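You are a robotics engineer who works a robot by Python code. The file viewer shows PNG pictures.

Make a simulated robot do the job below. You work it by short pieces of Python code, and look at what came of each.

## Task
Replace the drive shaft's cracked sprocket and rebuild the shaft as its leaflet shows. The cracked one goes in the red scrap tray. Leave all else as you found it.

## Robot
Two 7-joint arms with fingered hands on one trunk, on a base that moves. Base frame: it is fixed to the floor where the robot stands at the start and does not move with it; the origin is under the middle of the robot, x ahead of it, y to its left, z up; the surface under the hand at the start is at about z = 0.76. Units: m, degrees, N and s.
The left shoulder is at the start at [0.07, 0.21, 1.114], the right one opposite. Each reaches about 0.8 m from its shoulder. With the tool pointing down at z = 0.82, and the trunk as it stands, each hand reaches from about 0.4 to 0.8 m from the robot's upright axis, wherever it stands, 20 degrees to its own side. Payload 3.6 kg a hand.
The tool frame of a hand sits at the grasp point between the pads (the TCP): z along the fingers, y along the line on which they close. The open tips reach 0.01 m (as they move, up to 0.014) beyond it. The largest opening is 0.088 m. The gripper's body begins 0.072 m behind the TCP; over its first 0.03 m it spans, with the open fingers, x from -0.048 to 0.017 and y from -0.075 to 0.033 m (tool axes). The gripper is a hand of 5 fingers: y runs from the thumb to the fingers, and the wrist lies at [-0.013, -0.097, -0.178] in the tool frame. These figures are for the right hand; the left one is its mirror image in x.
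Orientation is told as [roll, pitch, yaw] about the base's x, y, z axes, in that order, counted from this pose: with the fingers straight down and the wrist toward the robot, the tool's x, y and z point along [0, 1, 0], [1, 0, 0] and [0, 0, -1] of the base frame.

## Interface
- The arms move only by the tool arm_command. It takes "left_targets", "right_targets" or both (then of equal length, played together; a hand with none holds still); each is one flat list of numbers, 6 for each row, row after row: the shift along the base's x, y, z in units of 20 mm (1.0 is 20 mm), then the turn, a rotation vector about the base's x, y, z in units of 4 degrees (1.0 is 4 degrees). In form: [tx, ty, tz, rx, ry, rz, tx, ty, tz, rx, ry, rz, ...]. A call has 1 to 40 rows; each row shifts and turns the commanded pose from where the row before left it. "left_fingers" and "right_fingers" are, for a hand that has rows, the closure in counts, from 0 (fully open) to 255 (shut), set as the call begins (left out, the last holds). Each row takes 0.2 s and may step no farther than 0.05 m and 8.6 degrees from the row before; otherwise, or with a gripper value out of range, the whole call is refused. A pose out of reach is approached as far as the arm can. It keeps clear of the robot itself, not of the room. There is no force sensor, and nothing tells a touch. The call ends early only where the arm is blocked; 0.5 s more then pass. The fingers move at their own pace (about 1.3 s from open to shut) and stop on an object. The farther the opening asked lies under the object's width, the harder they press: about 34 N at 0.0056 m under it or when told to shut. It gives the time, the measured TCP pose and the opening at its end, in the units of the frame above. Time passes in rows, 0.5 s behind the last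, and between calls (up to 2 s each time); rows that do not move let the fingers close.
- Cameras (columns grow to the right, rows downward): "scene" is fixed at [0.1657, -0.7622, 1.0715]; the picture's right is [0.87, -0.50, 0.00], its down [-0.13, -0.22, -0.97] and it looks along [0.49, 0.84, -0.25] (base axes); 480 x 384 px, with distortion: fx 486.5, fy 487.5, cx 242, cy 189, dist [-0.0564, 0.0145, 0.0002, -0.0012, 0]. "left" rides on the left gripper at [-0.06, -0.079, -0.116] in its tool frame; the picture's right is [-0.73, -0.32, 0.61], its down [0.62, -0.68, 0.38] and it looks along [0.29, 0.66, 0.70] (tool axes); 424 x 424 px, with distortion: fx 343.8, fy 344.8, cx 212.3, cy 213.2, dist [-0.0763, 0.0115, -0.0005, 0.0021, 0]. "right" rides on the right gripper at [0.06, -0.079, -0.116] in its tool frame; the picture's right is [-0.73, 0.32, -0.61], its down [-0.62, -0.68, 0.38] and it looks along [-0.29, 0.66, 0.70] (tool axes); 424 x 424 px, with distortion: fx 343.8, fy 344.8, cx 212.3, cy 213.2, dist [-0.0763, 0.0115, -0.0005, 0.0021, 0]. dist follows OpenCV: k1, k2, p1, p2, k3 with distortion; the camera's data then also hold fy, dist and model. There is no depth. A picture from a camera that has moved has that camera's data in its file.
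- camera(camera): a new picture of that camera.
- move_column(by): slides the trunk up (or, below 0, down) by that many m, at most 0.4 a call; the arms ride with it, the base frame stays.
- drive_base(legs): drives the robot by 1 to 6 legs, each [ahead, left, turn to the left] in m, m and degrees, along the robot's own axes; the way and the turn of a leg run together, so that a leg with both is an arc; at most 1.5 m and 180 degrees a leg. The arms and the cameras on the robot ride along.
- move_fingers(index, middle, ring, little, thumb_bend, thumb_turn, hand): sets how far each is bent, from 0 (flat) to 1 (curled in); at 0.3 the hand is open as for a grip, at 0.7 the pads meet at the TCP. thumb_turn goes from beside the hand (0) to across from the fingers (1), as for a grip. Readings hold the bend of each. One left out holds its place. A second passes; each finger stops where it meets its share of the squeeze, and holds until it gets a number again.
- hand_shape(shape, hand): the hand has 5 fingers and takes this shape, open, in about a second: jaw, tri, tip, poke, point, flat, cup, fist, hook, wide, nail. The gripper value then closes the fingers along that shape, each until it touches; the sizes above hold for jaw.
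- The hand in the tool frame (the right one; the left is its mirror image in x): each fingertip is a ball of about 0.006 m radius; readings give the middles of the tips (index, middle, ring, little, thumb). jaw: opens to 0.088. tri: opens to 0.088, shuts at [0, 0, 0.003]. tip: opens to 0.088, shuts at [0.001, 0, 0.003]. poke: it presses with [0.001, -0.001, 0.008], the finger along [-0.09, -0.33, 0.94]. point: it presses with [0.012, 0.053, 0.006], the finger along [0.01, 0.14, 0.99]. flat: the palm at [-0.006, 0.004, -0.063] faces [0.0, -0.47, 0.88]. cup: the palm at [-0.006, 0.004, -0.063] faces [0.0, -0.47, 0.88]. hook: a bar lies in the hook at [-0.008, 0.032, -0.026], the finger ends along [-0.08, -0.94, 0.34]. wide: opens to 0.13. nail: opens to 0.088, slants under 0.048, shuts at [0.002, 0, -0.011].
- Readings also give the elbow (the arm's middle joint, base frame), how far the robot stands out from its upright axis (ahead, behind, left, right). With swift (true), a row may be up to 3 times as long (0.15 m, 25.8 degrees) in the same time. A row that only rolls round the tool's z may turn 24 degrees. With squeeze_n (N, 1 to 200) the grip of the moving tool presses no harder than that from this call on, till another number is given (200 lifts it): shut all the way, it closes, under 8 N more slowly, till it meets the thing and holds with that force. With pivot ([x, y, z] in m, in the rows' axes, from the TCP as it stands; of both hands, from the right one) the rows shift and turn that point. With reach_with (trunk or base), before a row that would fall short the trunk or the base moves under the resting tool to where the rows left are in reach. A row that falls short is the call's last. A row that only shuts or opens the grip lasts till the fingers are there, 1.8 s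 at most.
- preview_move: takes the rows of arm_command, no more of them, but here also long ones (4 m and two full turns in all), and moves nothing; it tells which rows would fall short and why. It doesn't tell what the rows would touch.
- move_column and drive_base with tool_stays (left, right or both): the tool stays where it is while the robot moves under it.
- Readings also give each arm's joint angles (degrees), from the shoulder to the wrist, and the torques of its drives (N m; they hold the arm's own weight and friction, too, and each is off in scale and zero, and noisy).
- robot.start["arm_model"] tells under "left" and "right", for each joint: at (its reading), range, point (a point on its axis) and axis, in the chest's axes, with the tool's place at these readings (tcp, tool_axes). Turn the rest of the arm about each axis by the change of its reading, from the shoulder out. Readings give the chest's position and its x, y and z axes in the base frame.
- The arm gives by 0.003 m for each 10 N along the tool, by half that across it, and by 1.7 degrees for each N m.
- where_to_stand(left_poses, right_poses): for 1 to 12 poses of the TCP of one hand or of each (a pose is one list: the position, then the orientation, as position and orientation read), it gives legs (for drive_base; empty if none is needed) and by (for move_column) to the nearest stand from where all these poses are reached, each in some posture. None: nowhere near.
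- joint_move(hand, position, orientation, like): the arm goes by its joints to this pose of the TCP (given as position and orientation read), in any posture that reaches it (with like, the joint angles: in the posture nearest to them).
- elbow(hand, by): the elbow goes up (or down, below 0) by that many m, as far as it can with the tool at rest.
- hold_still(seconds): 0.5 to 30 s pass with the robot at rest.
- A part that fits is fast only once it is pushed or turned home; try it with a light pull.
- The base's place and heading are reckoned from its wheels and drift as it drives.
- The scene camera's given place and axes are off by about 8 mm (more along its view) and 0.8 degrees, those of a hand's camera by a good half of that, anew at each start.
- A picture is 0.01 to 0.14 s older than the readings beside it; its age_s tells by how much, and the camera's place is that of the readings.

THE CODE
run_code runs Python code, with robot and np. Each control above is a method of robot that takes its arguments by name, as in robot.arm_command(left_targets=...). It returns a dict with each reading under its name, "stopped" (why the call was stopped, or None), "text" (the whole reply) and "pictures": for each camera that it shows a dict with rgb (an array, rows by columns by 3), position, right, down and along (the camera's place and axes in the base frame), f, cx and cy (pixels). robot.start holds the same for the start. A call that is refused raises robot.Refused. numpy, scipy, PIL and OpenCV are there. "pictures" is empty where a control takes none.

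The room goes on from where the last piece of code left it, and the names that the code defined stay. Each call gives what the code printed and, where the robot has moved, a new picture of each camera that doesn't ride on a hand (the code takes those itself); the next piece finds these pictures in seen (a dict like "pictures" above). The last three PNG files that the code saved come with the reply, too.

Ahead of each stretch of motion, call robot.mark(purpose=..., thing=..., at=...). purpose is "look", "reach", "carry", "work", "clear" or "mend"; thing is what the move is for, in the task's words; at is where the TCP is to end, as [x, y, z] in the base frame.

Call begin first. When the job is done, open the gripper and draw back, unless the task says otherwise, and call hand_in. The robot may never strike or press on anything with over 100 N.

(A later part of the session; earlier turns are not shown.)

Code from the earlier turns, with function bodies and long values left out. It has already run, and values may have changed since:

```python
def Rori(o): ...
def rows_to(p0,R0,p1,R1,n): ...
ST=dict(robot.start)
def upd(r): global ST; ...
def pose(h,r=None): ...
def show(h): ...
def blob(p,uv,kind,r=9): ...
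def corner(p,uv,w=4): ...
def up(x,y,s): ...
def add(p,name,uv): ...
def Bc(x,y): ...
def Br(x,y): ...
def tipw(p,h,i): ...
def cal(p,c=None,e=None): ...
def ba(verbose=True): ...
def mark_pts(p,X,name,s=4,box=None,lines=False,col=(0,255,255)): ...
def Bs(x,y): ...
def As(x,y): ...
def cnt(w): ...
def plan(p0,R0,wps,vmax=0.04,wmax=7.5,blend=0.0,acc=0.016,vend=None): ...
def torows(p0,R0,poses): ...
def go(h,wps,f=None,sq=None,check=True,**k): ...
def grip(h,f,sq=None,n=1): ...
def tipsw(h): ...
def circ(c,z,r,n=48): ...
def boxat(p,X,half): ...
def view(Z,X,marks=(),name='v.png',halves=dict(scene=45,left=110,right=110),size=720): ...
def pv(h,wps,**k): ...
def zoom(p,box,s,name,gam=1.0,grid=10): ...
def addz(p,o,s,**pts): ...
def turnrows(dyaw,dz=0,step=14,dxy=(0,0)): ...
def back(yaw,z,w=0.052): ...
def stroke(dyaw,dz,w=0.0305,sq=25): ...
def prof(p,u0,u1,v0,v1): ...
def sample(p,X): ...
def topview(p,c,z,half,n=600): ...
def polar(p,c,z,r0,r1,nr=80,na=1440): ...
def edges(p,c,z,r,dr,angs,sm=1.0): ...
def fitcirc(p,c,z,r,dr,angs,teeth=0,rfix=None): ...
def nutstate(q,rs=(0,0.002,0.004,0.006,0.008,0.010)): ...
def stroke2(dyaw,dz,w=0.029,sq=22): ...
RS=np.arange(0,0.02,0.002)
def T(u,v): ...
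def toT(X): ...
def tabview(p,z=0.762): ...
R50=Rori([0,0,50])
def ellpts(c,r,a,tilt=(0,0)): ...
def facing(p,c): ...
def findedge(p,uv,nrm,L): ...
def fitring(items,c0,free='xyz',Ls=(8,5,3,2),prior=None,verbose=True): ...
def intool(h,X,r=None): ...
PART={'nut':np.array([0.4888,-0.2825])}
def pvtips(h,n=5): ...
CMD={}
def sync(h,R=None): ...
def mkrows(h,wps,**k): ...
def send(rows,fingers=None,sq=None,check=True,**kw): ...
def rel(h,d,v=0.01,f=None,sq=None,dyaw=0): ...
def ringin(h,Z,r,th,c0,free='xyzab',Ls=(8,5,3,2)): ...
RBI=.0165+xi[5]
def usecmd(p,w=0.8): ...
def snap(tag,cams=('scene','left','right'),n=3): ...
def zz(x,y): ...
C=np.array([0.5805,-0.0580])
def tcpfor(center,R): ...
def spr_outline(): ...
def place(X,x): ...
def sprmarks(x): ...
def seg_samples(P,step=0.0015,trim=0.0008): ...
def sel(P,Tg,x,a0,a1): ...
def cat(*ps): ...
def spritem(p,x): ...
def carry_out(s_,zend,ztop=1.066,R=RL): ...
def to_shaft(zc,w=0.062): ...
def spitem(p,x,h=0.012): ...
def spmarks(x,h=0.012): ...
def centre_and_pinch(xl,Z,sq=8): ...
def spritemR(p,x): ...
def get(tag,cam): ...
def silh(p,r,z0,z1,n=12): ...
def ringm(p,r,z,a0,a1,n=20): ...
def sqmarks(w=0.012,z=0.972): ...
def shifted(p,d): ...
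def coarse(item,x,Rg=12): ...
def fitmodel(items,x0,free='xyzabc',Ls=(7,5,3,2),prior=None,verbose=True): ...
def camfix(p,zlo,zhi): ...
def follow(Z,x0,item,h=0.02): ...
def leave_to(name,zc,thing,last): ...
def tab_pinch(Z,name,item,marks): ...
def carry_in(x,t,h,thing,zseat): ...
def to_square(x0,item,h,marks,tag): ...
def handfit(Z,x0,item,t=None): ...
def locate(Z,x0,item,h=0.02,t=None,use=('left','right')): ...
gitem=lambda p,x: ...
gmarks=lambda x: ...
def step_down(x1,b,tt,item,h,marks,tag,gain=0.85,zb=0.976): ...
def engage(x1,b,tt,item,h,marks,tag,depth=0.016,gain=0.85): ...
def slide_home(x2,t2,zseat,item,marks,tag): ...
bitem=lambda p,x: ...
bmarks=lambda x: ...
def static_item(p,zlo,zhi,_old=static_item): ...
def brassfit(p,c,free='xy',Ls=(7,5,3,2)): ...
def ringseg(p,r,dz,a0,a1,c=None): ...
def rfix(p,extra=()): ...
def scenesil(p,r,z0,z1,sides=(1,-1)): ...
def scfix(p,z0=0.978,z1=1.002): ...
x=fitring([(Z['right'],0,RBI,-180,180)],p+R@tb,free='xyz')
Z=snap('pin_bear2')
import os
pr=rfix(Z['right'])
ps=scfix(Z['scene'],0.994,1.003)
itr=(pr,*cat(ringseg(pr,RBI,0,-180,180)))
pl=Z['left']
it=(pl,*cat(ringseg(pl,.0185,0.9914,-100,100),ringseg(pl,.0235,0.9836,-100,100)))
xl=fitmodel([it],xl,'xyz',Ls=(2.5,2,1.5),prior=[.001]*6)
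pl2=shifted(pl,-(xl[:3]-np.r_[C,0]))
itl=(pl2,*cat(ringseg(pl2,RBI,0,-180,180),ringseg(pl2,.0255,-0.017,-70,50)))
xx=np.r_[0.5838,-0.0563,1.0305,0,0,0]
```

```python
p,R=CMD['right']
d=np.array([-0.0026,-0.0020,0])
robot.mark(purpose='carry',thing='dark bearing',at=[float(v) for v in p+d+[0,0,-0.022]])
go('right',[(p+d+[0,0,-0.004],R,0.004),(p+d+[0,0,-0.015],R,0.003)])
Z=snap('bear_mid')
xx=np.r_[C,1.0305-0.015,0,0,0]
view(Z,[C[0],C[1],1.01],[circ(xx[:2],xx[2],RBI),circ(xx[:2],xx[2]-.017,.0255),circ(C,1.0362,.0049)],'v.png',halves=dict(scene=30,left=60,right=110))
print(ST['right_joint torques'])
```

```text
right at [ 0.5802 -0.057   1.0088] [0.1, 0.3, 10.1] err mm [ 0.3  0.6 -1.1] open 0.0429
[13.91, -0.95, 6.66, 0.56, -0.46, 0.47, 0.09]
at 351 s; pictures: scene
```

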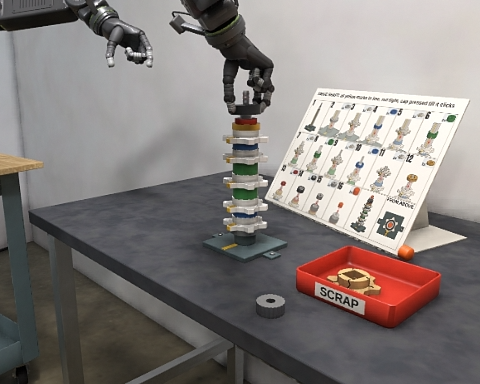

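View /workdir/runs/start0/v.png

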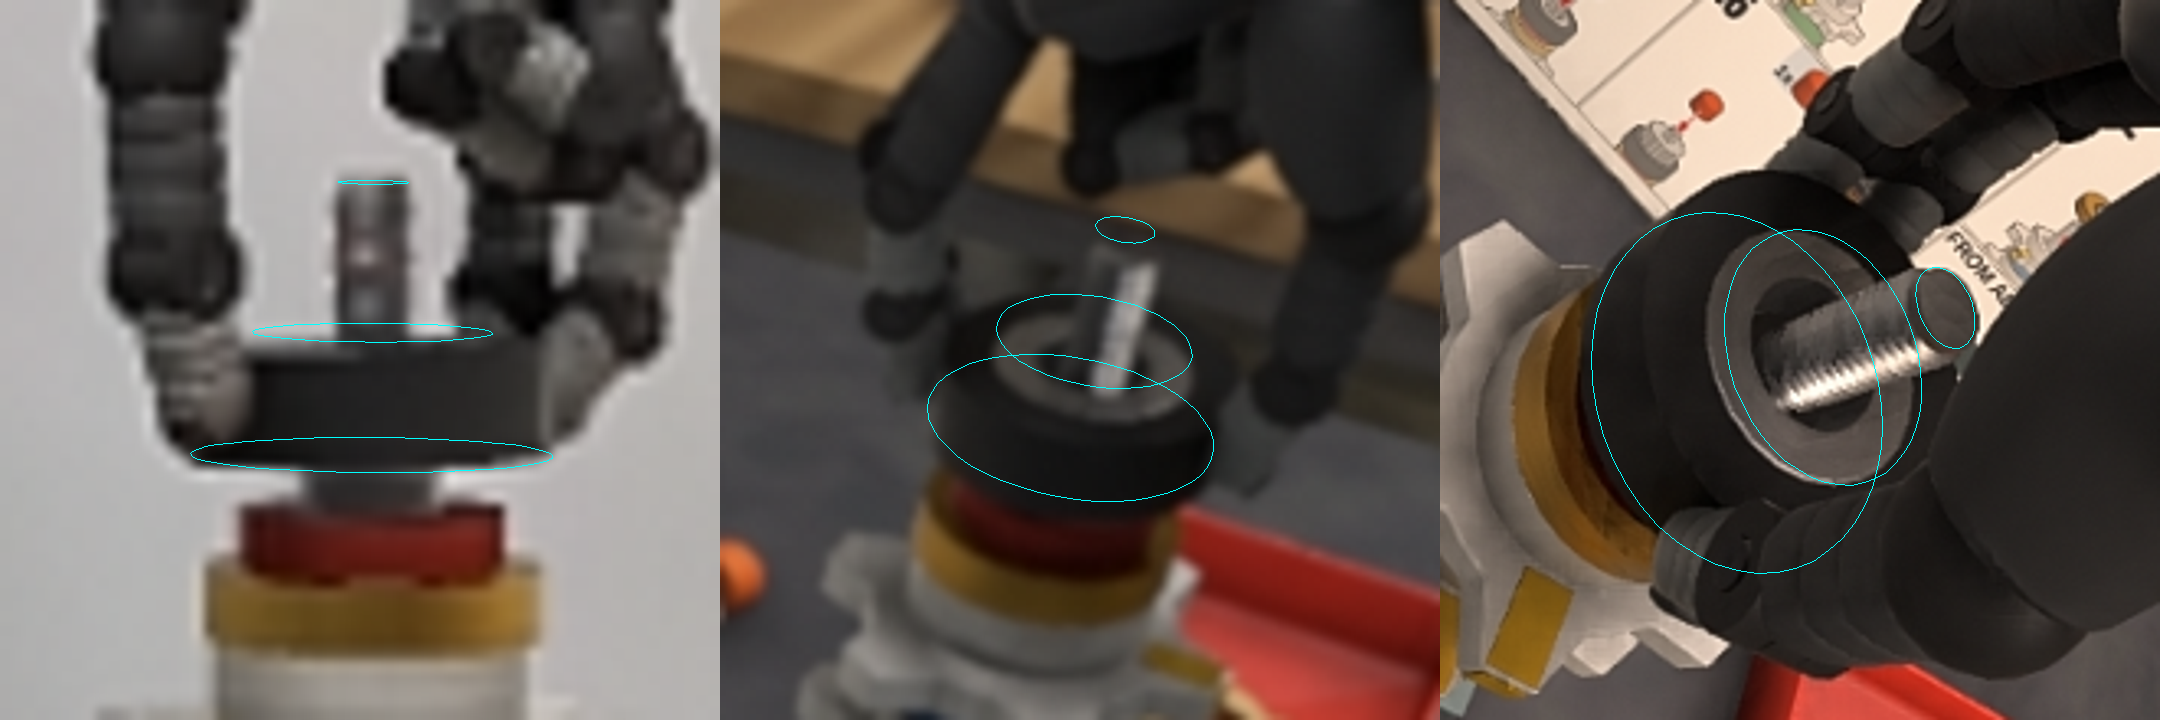

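```python
rel('right',[0,0,-0.0065],0.003)
Z=snap('bear_seat',('right','scene'))
p,R=CMD['right']
robot.mark(purpose='clear',thing='dark bearing',at=[float(p[0]),float(p[1]),1.07])
grip('right',cnt(0.066),n=2)
N=np.array(PART['nut'][:2])
robot.mark(purpose='reach',thing='knurled nut',at=[float(N[0]),float(N[1]),0.772])
go('right',[(np.r_[p[:2],1.075],R,0.025),(np.r_[N[0]+0.02,N[1]+0.04,1.03],R50,0.04),(np.r_[N,0.92],R50,0.04),(np.r_[N,0.805],R50,0.035)],f=cnt(0.060),blend=0.04)
Z=snap('above_nut2')
xn=fitring([(Z['right'],0,.0184,-180,180)],np.r_[N,0.778],free='xy',Ls=(12,8,5,3))
view({k:Z[k] for k in ['scene','right']},xn[:3],[circ(xn[:2],xn[2],.0184)],'v.png',halves=dict(scene=40,right=110))
view({k:Z[k] for k in ['scene','left']},[C[0],C[1],1.01],[circ(C,1.0084,.0255)],'w.png',halves=dict(scene=30,left=60))
```

```text
right at [ 0.581  -0.0574  1.0043] [0.1, 0.3, 10.1] err mm [1.1 0.2 0.9] open 0.0427
right grip 0.0656 [0.5805, -0.0571, 1.0042] [0.1, 0.3, 10.1] [[0.0071, 0.0383, 0.0028], [-0.0084, 0.0388, 0.0021], [-0.0208, -0.0061, -0.0468], [-0.0309, -0.0074, -0.0516], [-0.0005, -0.0398, 0.0022]]
right at [ 0.4891 -0.2848  0.8049] [0.0, 0.1, 50.0] err mm [ 0.3 -2.3 -0.1] open 0.0623
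ring [ 0.4879 -0.2803  0.778 ] tilt [0. 0.] dr 0.0 med px 0.5
at 357 s; pictures: scene, v.png, w.png
```

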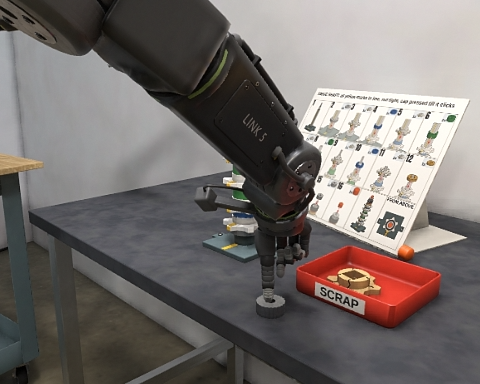

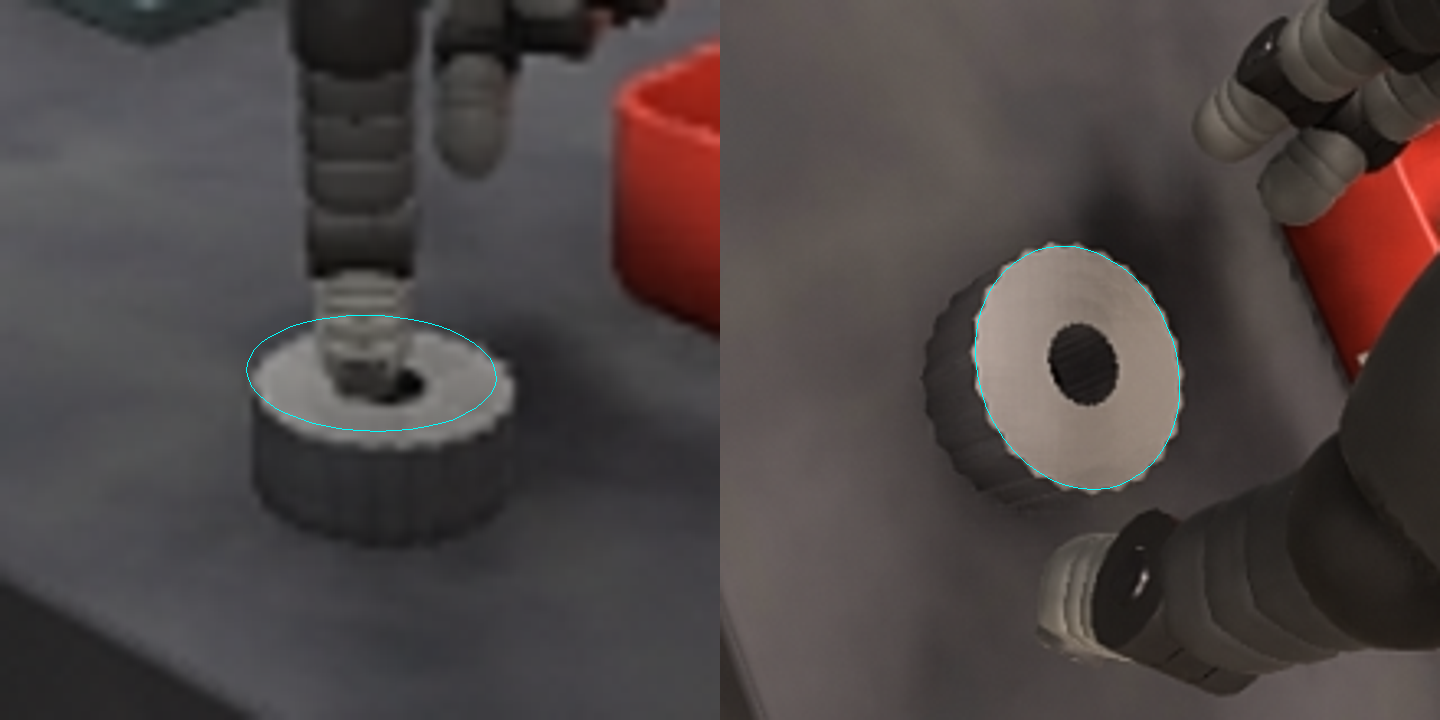

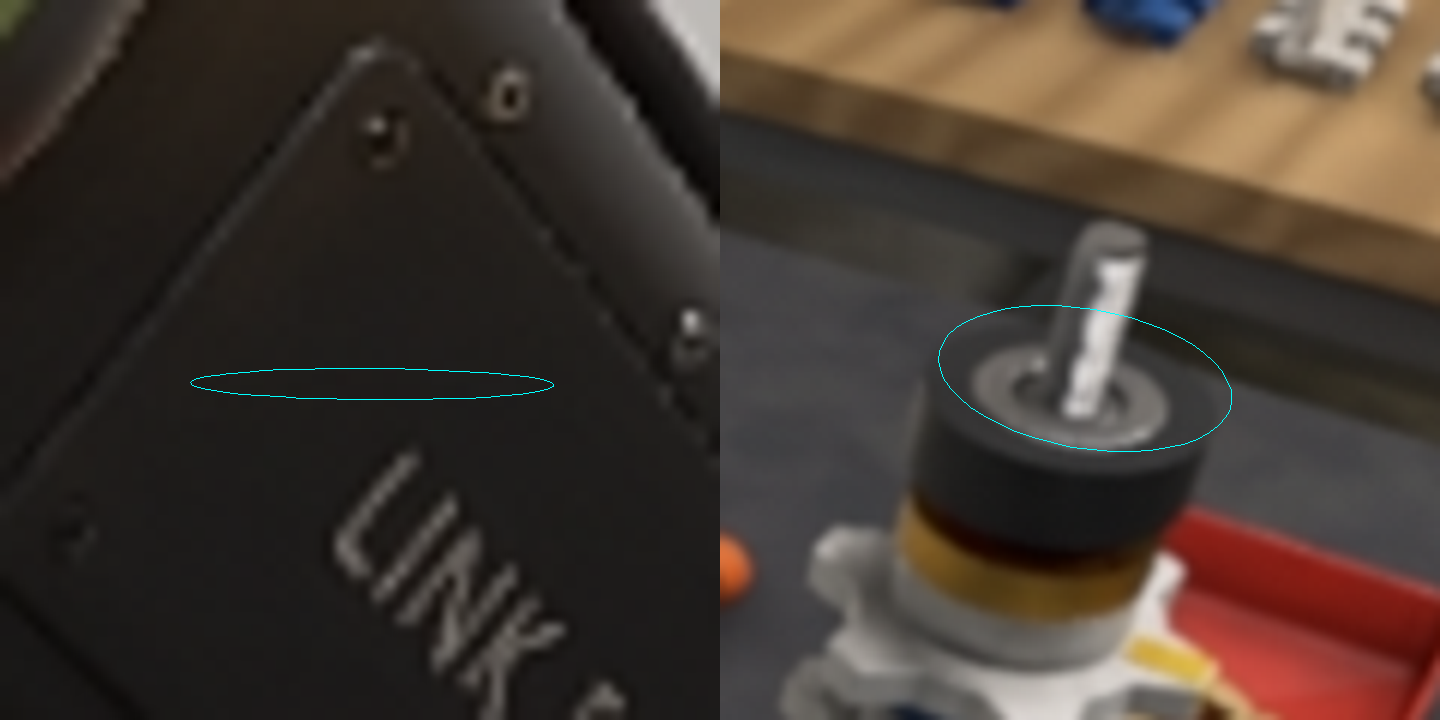

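View /workdir/runs/start0/v.png

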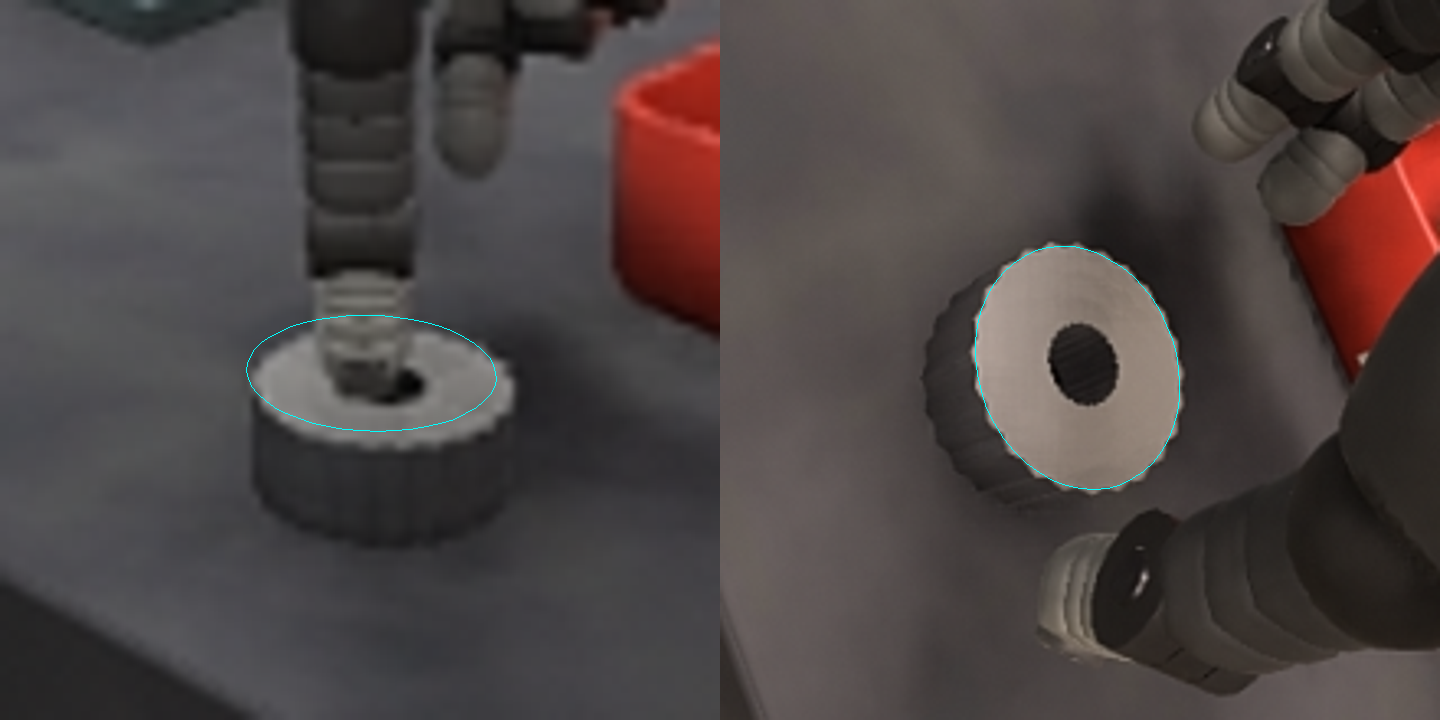

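View /workdir/runs/start0/w.png

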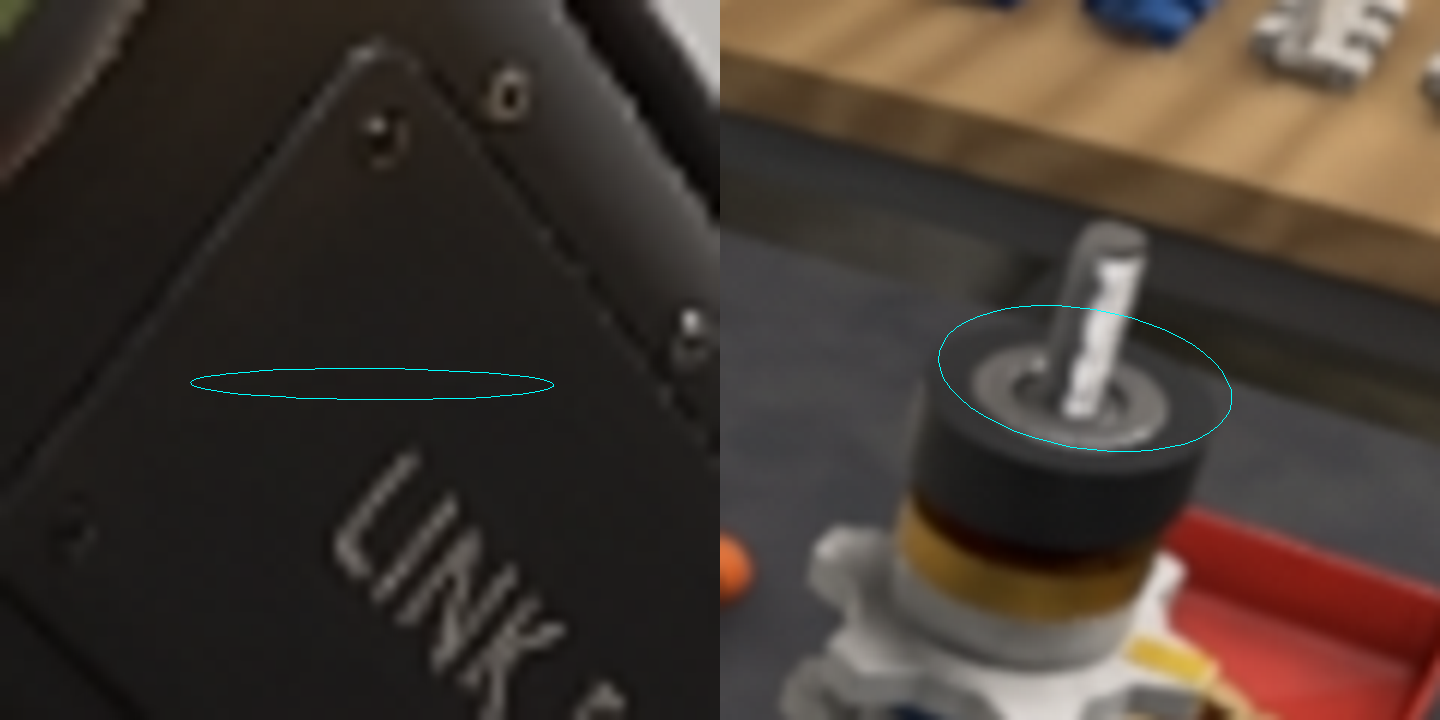

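```python
xn=fitring([(Z['right'],0,.0184,-180,180)],np.r_[xn[:2],0.777],free='xy',Ls=(5,3))
N2=xn[:2]*0.5+np.array([0.4879,-0.2803])*0.5
R112=Rori([0,0,112])
go('right',[(np.r_[N2,0.785],R50,0.015),(np.r_[N2,0.7725],R50,0.008)],f=cnt(0.056),blend=0.005)
grip('right',255,12)
Z=snap('nut_grip',('right','scene'))
xn=fitring([(Z['right'],0,.0184,-150,100)],np.r_[N2,0.7775],free='xy',Ls=(7,5,3))
view(Z,xn[:3],[circ(xn[:2],xn[2],.0184)],'v.png',halves=dict(scene=40,right=110))
wps=[(np.r_[N2,0.83],R50,0.02),(np.r_[N2+[0.01,0.02],1.0],Rori([0,0,65]),0.04),(np.r_[C+[-0.02,-0.05],1.085],Rori([0,0,100]),0.04),(np.r_[C,1.075],R112,0.025),(np.r_[C,1.058],R112,0.012)]
print(pv('right',wps,blend=0.04))
```

```text
ring [ 0.4885 -0.2801  0.777 ] tilt [0. 0.] dr 0.0 med px 0.8
right at [ 0.4894 -0.2806  0.7717] [0.0, 0.1, 50.0] err mm [ 1.2 -0.4 -0.8] open 0.0582
right grip 0.0282 [0.4896, -0.2808, 0.7716] [0.0, 0.1, 50.0] [[0.0074, 0.0187, 0.003], [-0.0069, 0.0195, 0.0026], [-0.0205, -0.0063, -0.0522], [-0.0303, -0.0077, -0.0574], [0.0015, -0.0225, 0.0031]]
ring [ 0.4856 -0.2815  0.7775] tilt [0. 0.] dr 0.0 med px 0.25
every row is in reach
at 361 s; pictures: scene, v.png
```

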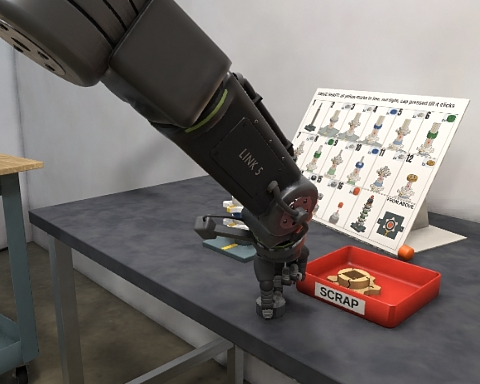

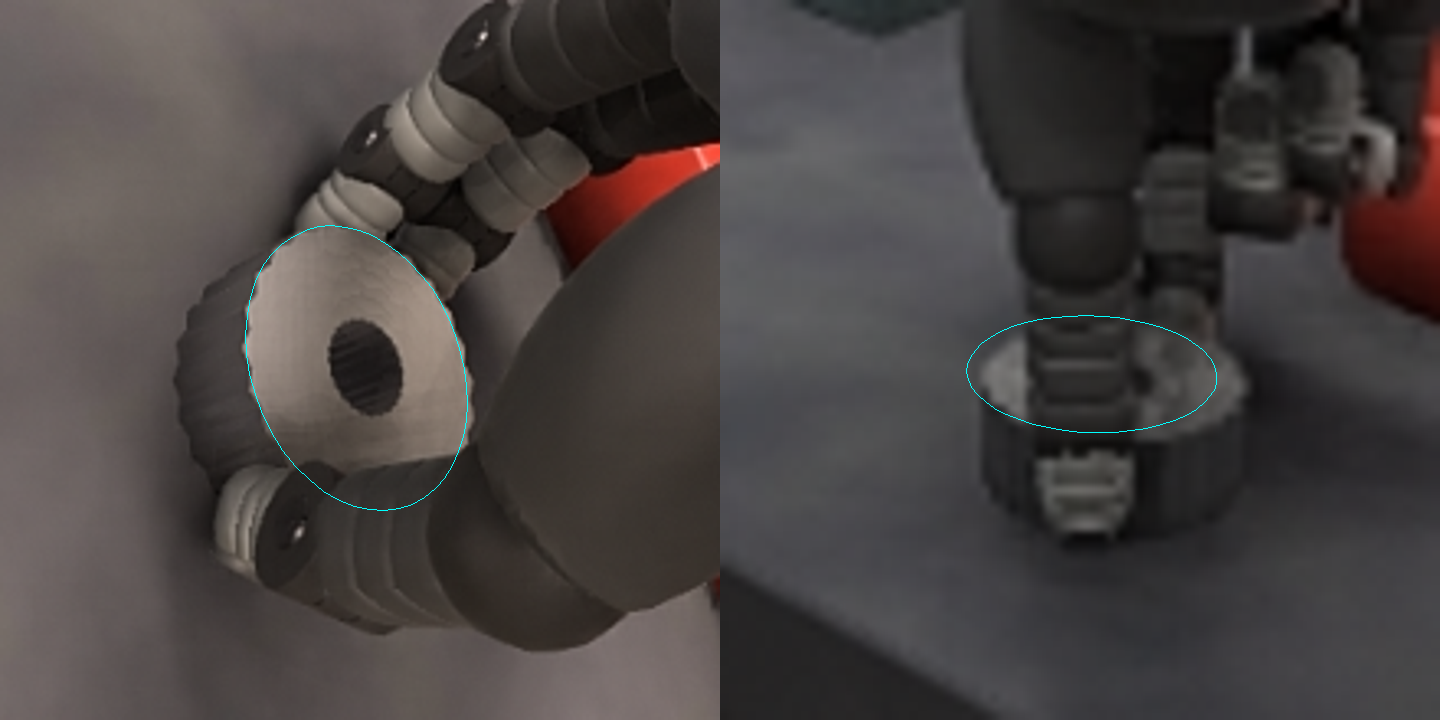

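```python
Ct=C+[0,0.0022]
robot.mark(purpose='carry',thing='knurled nut',at=[float(Ct[0]),float(Ct[1]),1.028])
wps=[(np.r_[N2,0.83],R50,0.02),(np.r_[N2+[0.01,0.02],1.0],Rori([0,0,65]),0.04),(np.r_[C+[-0.02,-0.05],1.088],Rori([0,0,100]),0.04),(np.r_[Ct,1.078],R112,0.025),(np.r_[Ct,1.054],R112,0.012)]
go('right',wps,blend=0.04)
Z=snap('nut_over')
p,R=CMD['right']
view(Z,[*C,1.04],[circ(C,1.059,.0184),circ(C,1.0362,.0049),circ(C,1.0084,.0255)],'v.png',halves=dict(scene=30,left=60,right=140))
print(ST['right_joints'] if 'right_joints' in ST else [k for k in ST])
```

```text
right at [ 0.5809 -0.0554  1.0528] [0.0, 0.1, 112.1] err mm [ 0.4  0.4 -1.2] open 0.0277
['stopped', 'text', 't', 'left_position', 'left_orientation', 'left_opening', 'left_shape', 'left_bend', 'left_fingertips', 'left_joint angles', 'left_joint torques', 'left_elbow', 'right_position', 'right_orientation', 'right_opening', 'right_shape', 'right_bend', 'right_fingertips', 'right_joint angles', 'right_joint torques', 'right_elbow', "right joints allow a turn about the tool's z of", 'trunk travel left (down, up)', 'robot x, y, heading', 'stands out', 'chest position', 'chest axes', 'pictures']
at 366 s; pictures: scene
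```

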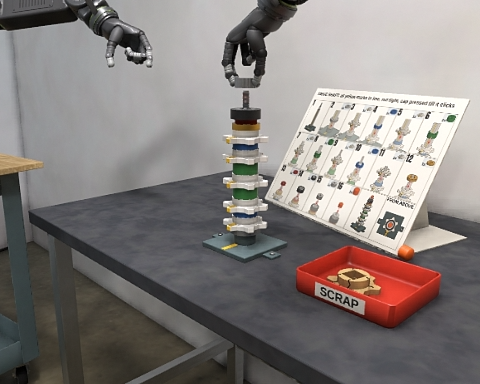

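View /workdir/runs/start0/v.png

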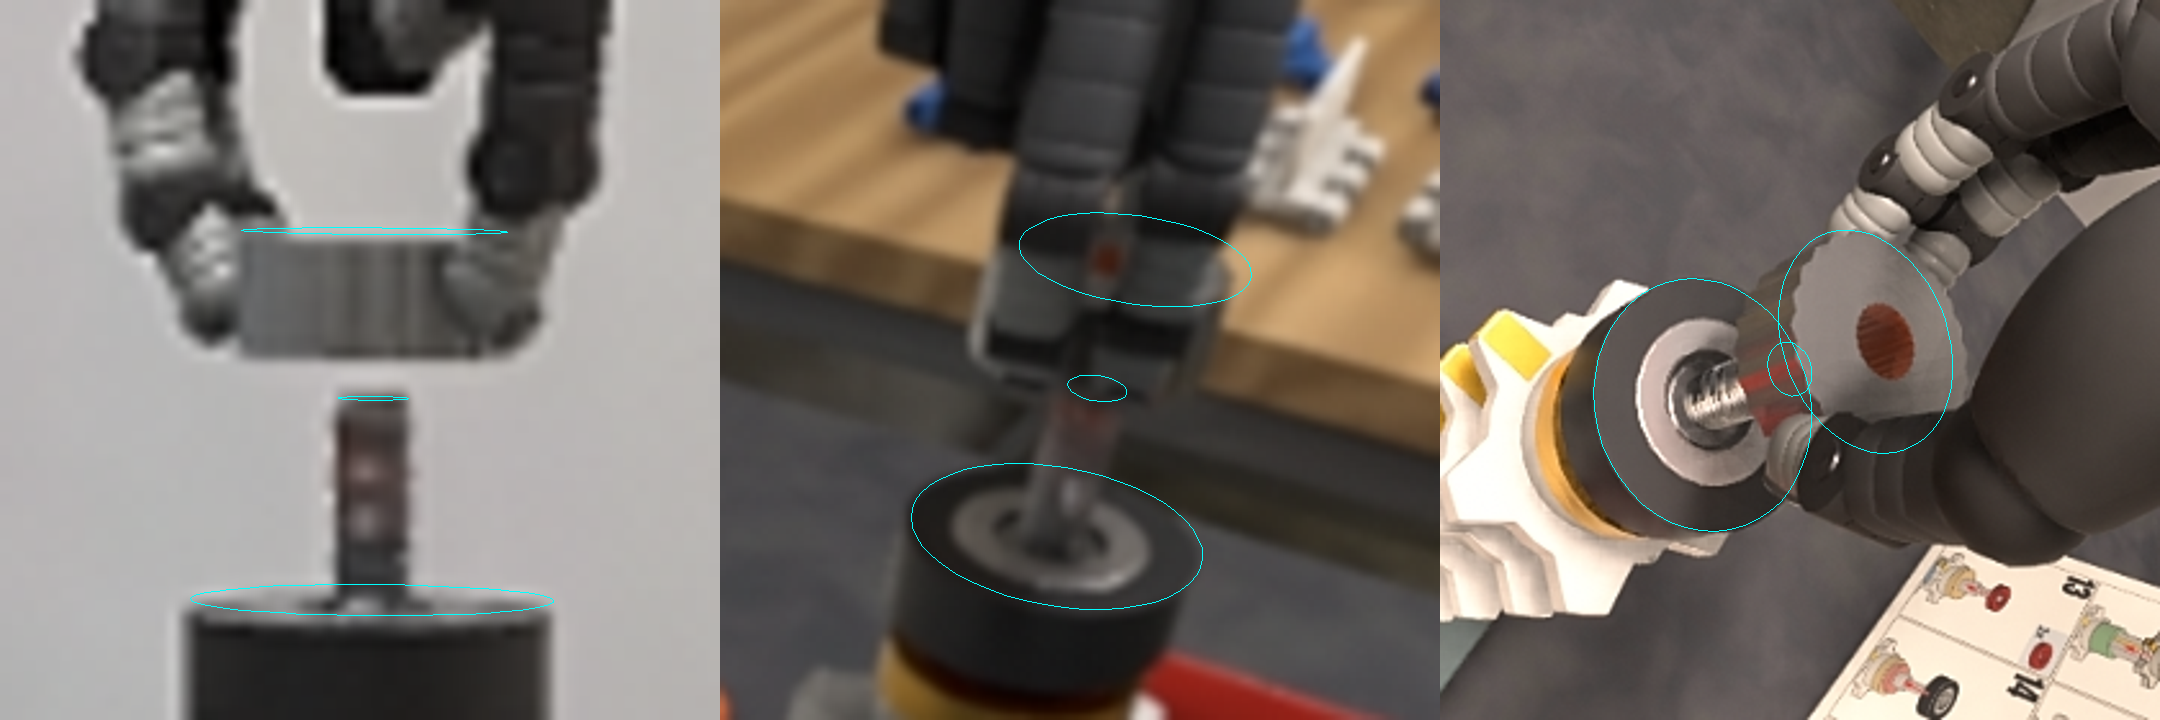

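```python
pr=Z['right']
it=(pr,*cat(ringseg(pr,RBI,1.0084,-110,90),ringseg(pr,.0255,1.0084,-120,-60),ringseg(pr,.0255,0.9914,-50,40),scenesil(pr,.0055,1.010,1.018)))
x0=np.r_[C,0,0,0,0];x0[:3]+=coarse(it,x0,6);x0=fitmodel([it],x0,'xy',Ls=(2.5,2,1.5),prior=[.001]*6)
pr2=shifted(pr,-(x0[:3]-np.r_[C,0]))
ps=Z['scene'];it=(ps,*cat(scenesil(ps,.0055,1.014,1.034),scenesil(ps,.0255,0.994,1.004)));xs=fitmodel([it],np.r_[C,0,0,0,0],'xy',Ls=(4,4),prior=[.001]*6);ps2=shifted(ps,-(xs[:3]-np.r_[C,0]))
for z in [1.057,1.058,1.059,1.060]:
    itn=(pr2,*cat(ringseg(pr2,.0184,0,-180,180)))
    xx=np.r_[C,z,0,0,0];xx[:3]+=coarse(itn,xx,10);xx=fitmodel([itn],xx,'xy',Ls=(4,3,2));
    ih=(pr2,*cat(ringseg(pr2,.0061,0,-180,180)));xh=fitmodel([ih],xx,'xy',Ls=(4,3,2));
its=(ps2,*cat(scenesil(ps2,.0184,-.0155,-.014,sides=(1,-1)),))
xx=fitring([(pr2,0,.0061,-180,180)],[*xh[:2],1.058],free='xyr',Ls=(4,3,2))
view({'scene':ps2,'right':pr2},[*C,1.04],[circ(xx[:2],1.058,.0184),circ(xx[:2],1.058,.0061+xx[5]),circ(xx[:2],1.0414,.0184),circ(C,1.0362,.0049),circ(C,1.0084,.0255),circ(C,1.0084,RBI)],'v.png',halves=dict(scene=25,right=110),size=900)
```

```text
fit d(mm) [0.1 0. ] xyz [ 0.5806 -0.058   0.    ] tilt [0. 0.] yaw-TY -14.2 med px 0.11
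fit d(mm) [-0.2  0.2] xyz [ 0.5803 -0.0578  0.    ] tilt [0. 0.] yaw-TY -14.2 med px 0.20
fit d(mm) [1.4 2.2] xyz [ 0.5819 -0.0558  1.0593] tilt [0. 0.] yaw-TY -14.2 med px 0.26
fit d(mm) [1.9 1.9] xyz [ 0.5824 -0.0561  1.0593] tilt [0. 0.] yaw-TY -14.2 med px 0.20
fit d(mm) [1.3 1.6] xyz [ 0.5818 -0.0564  1.0598] tilt [0. 0.] yaw-TY -14.2 med px 0.23
fit d(mm) [1.7 1.4] xyz [ 0.5822 -0.0566  1.0598] tilt [0. 0.] yaw-TY -14.2 med px 0.17
fit d(mm) [1.3 1.2] xyz [ 0.5818 -0.0568  1.0603] tilt [0. 0.] yaw-TY -14.2 med px 0.23
fit d(mm) [1.6 1. ] xyz [ 0.5821 -0.057   1.0603] tilt [0. 0.] yaw-TY -14.2 med px 0.16
fit d(mm) [1.2 0.7] xyz [ 0.5817 -0.0573  1.0608] tilt [0. 0.] yaw-TY -14.2 med px 0.17
fit d(mm) [1.5 0.5] xyz [ 0.582  -0.0575  1.0608] tilt [0. 0.] yaw-TY -14.2 med px 0.07
ring [ 0.5828 -0.0549  1.058 ] tilt [0. 0.] dr 0.2 med px 0.09
at 366 s; pictures: v.png
```

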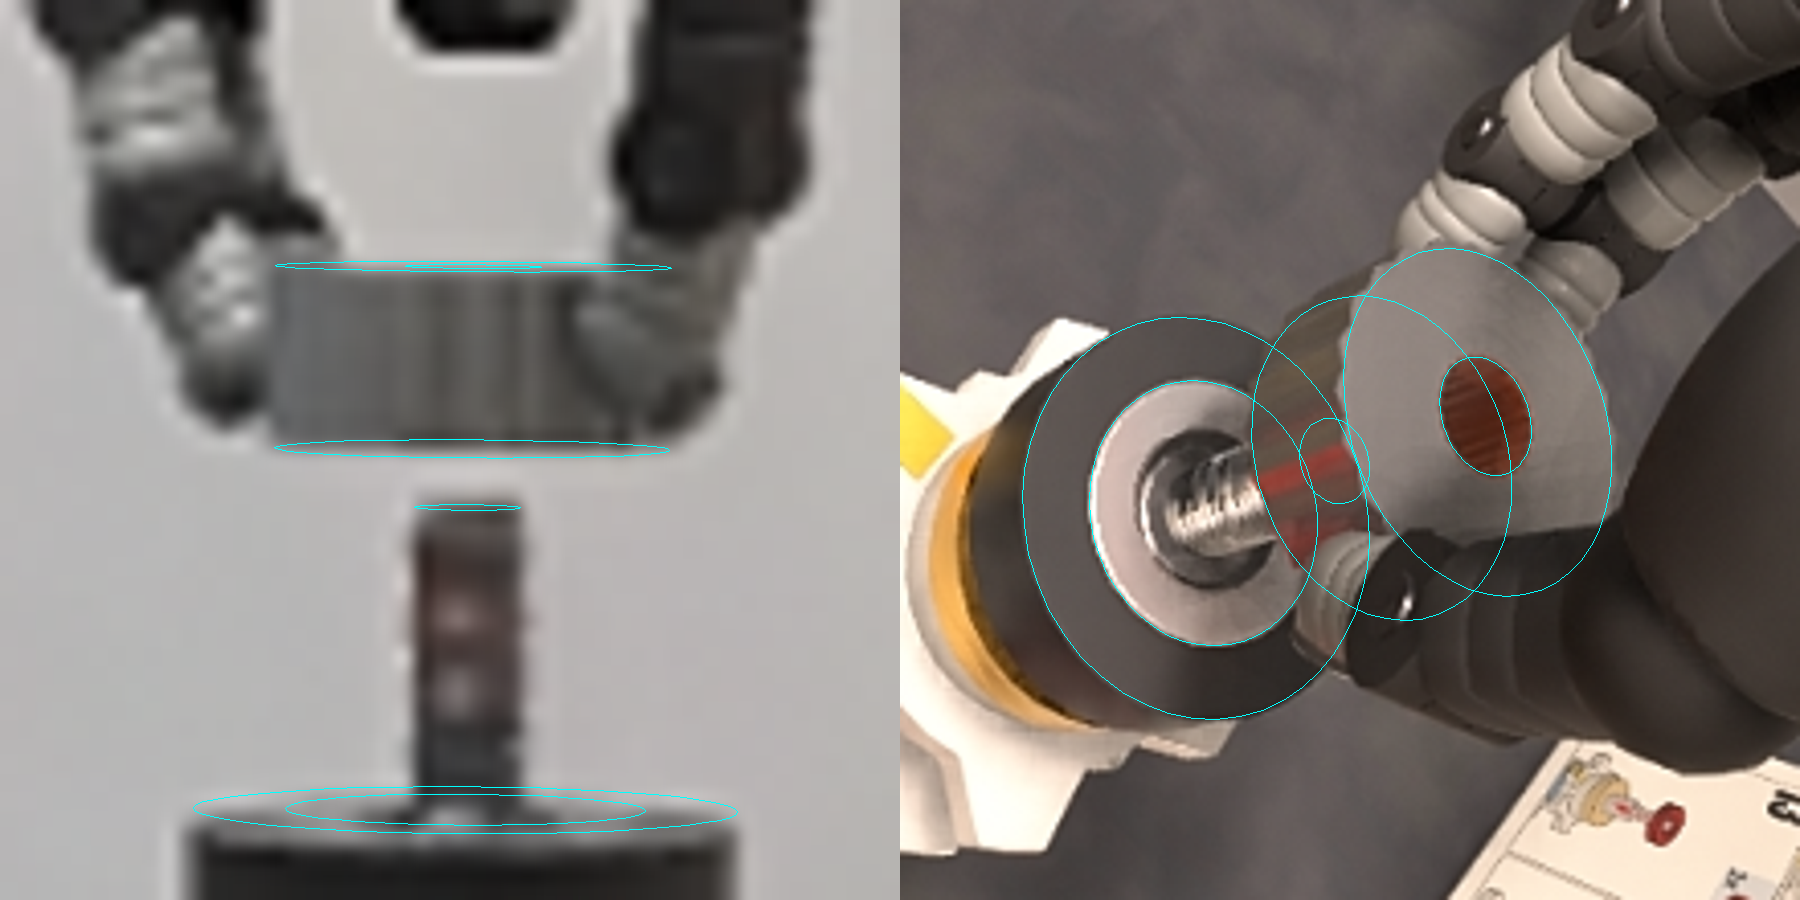

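View /workdir/runs/start0/v.png

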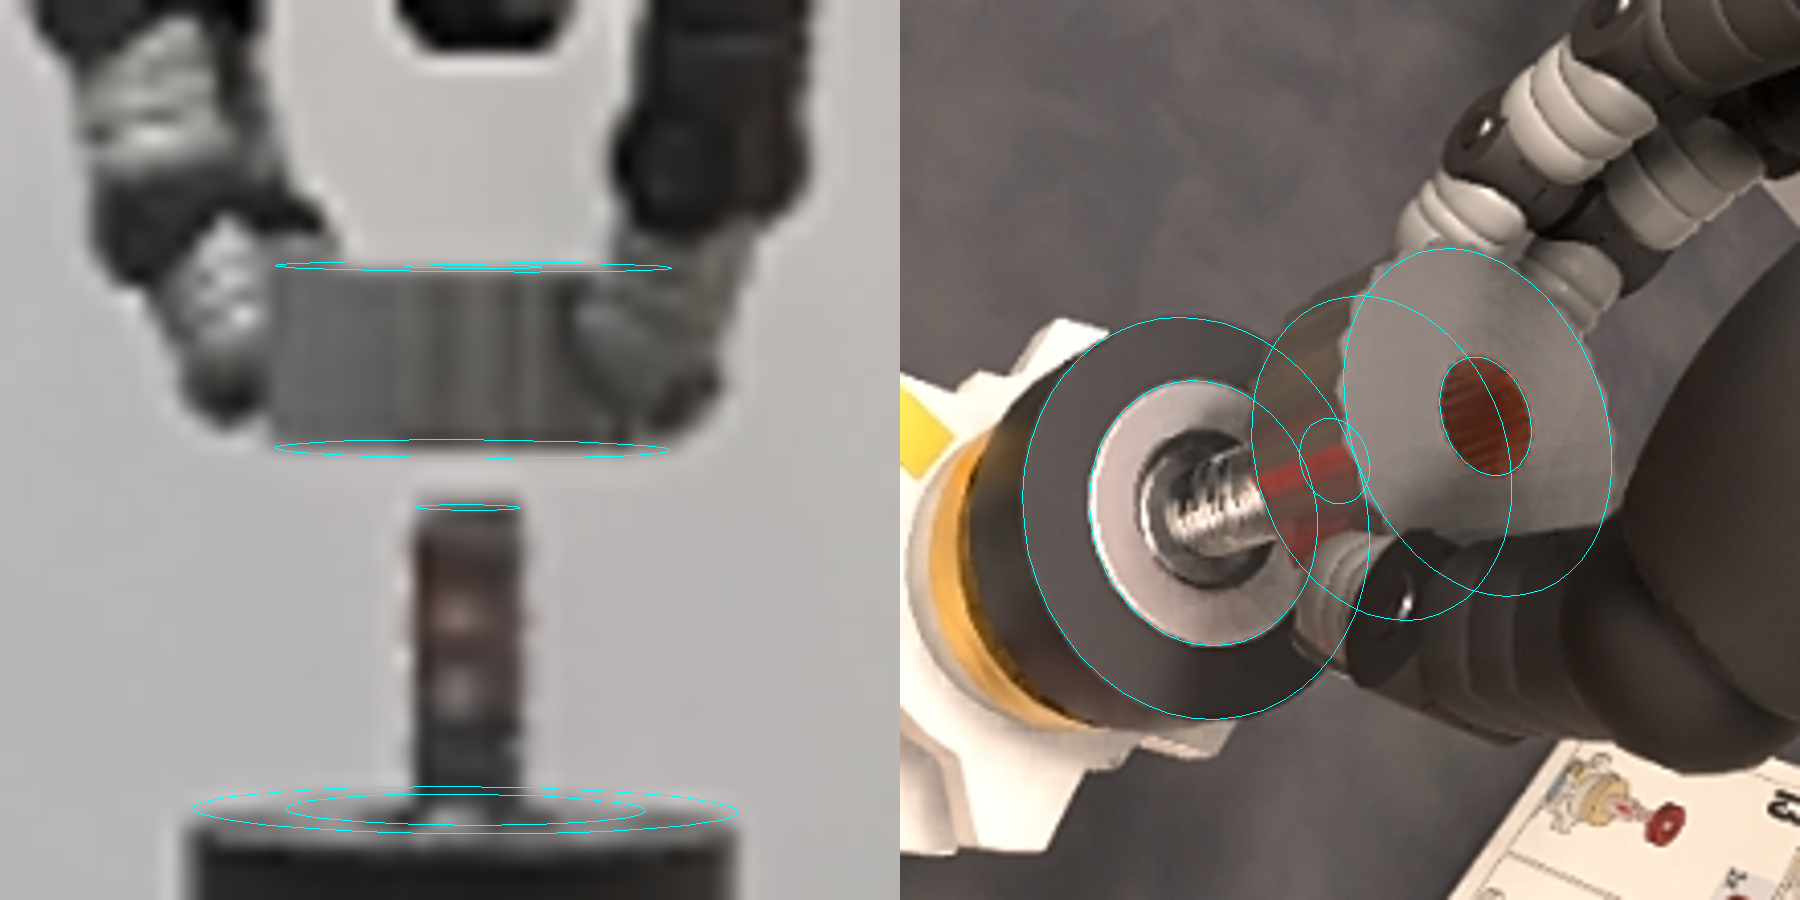

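```python
p,R=CMD['right']
d=np.array([-0.0020,-0.0022,0])
go('right',[(p+d+[0,0,-0.002],R,0.003),(p+d+[0,0,-0.0095],R,0.002)])
Z=snap('nut_in')
view(Z,[*C,1.04],[circ(C,1.0485,.0184),circ(C,1.0485,.0063),circ(C,1.0362,.0049),circ(C,1.0084,.0255)],'v.png',halves=dict(scene=30,left=60,right=140))
print(ST['right_joint torques'],ST['right_fingertips'])
```

```text
right at [ 0.5789 -0.0575  1.0446] [0.0, 0.1, 112.1] err mm [0.4 0.5 0.1] open 0.0277
[16.33, 0.14, 5.26, -0.66, 0.57, -0.03, 0.03] [[0.0074, 0.0184, 0.0024], [-0.0079, 0.0189, 0.0036], [-0.0213, -0.0045, -0.0546], [-0.0306, -0.0049, -0.0588], [-0.0003, -0.0234, 0.0016]]
at 367 s; pictures: scene
```

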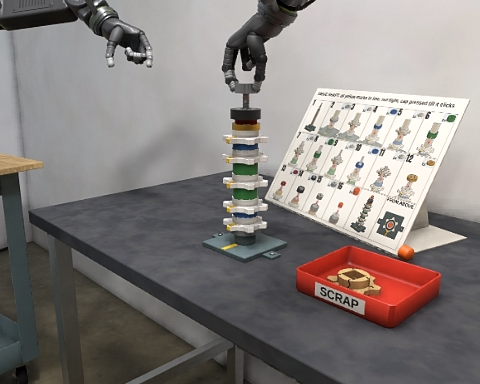

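View /workdir/runs/start0/v.png

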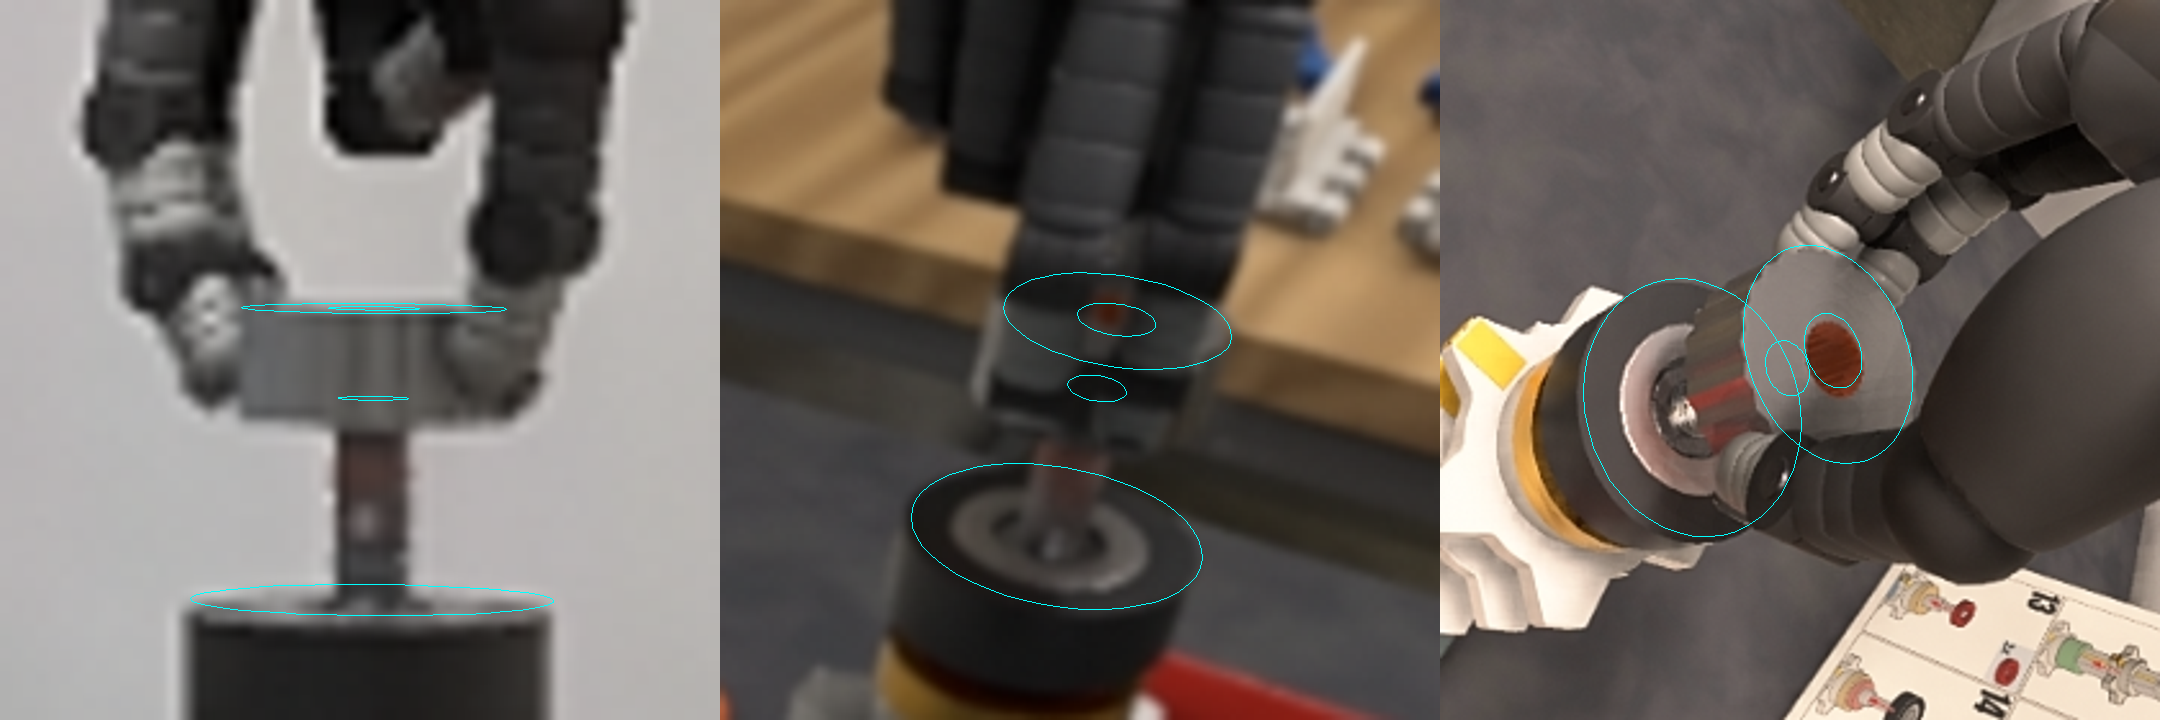

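```python
rel('right',[0,0,-0.0165],0.004)
Z=snap('nut_thread')
view(Z,[*C,1.03],[circ(C,1.032,.0184),circ(C,1.032-.0166,.0184),circ(C,1.0362,.0049),circ(C,1.0084,.0255)],'v.png',halves=dict(scene=30,left=60,right=140))
print(ST['right_joint torques'],ST['right_fingertips'],CMD['right'][0]);print(RS);nutstate(Z,RS)
```

```text
right at [ 0.5779 -0.0568  1.0269] [0.1, 0.1, 112.1] err mm [-0.6  1.2 -1.1] open 0.0276
[16.71, 0.51, 5.44, -1.46, 0.36, -0.08, -0.04] [[0.0074, 0.0184, 0.0024], [-0.0067, 0.0191, 0.0027], [-0.0213, -0.0045, -0.0546], [-0.0306, -0.0049, -0.0588], [-0.0003, -0.0234, 0.0016]] [ 0.5785 -0.058   1.028 ]
[0.    0.002 0.004 0.006 0.008 0.01  0.012 0.014 0.016 0.018]
nut rise mm 6.83 phase -7.4 fit 0.07
at 369 s; pictures: scene
```

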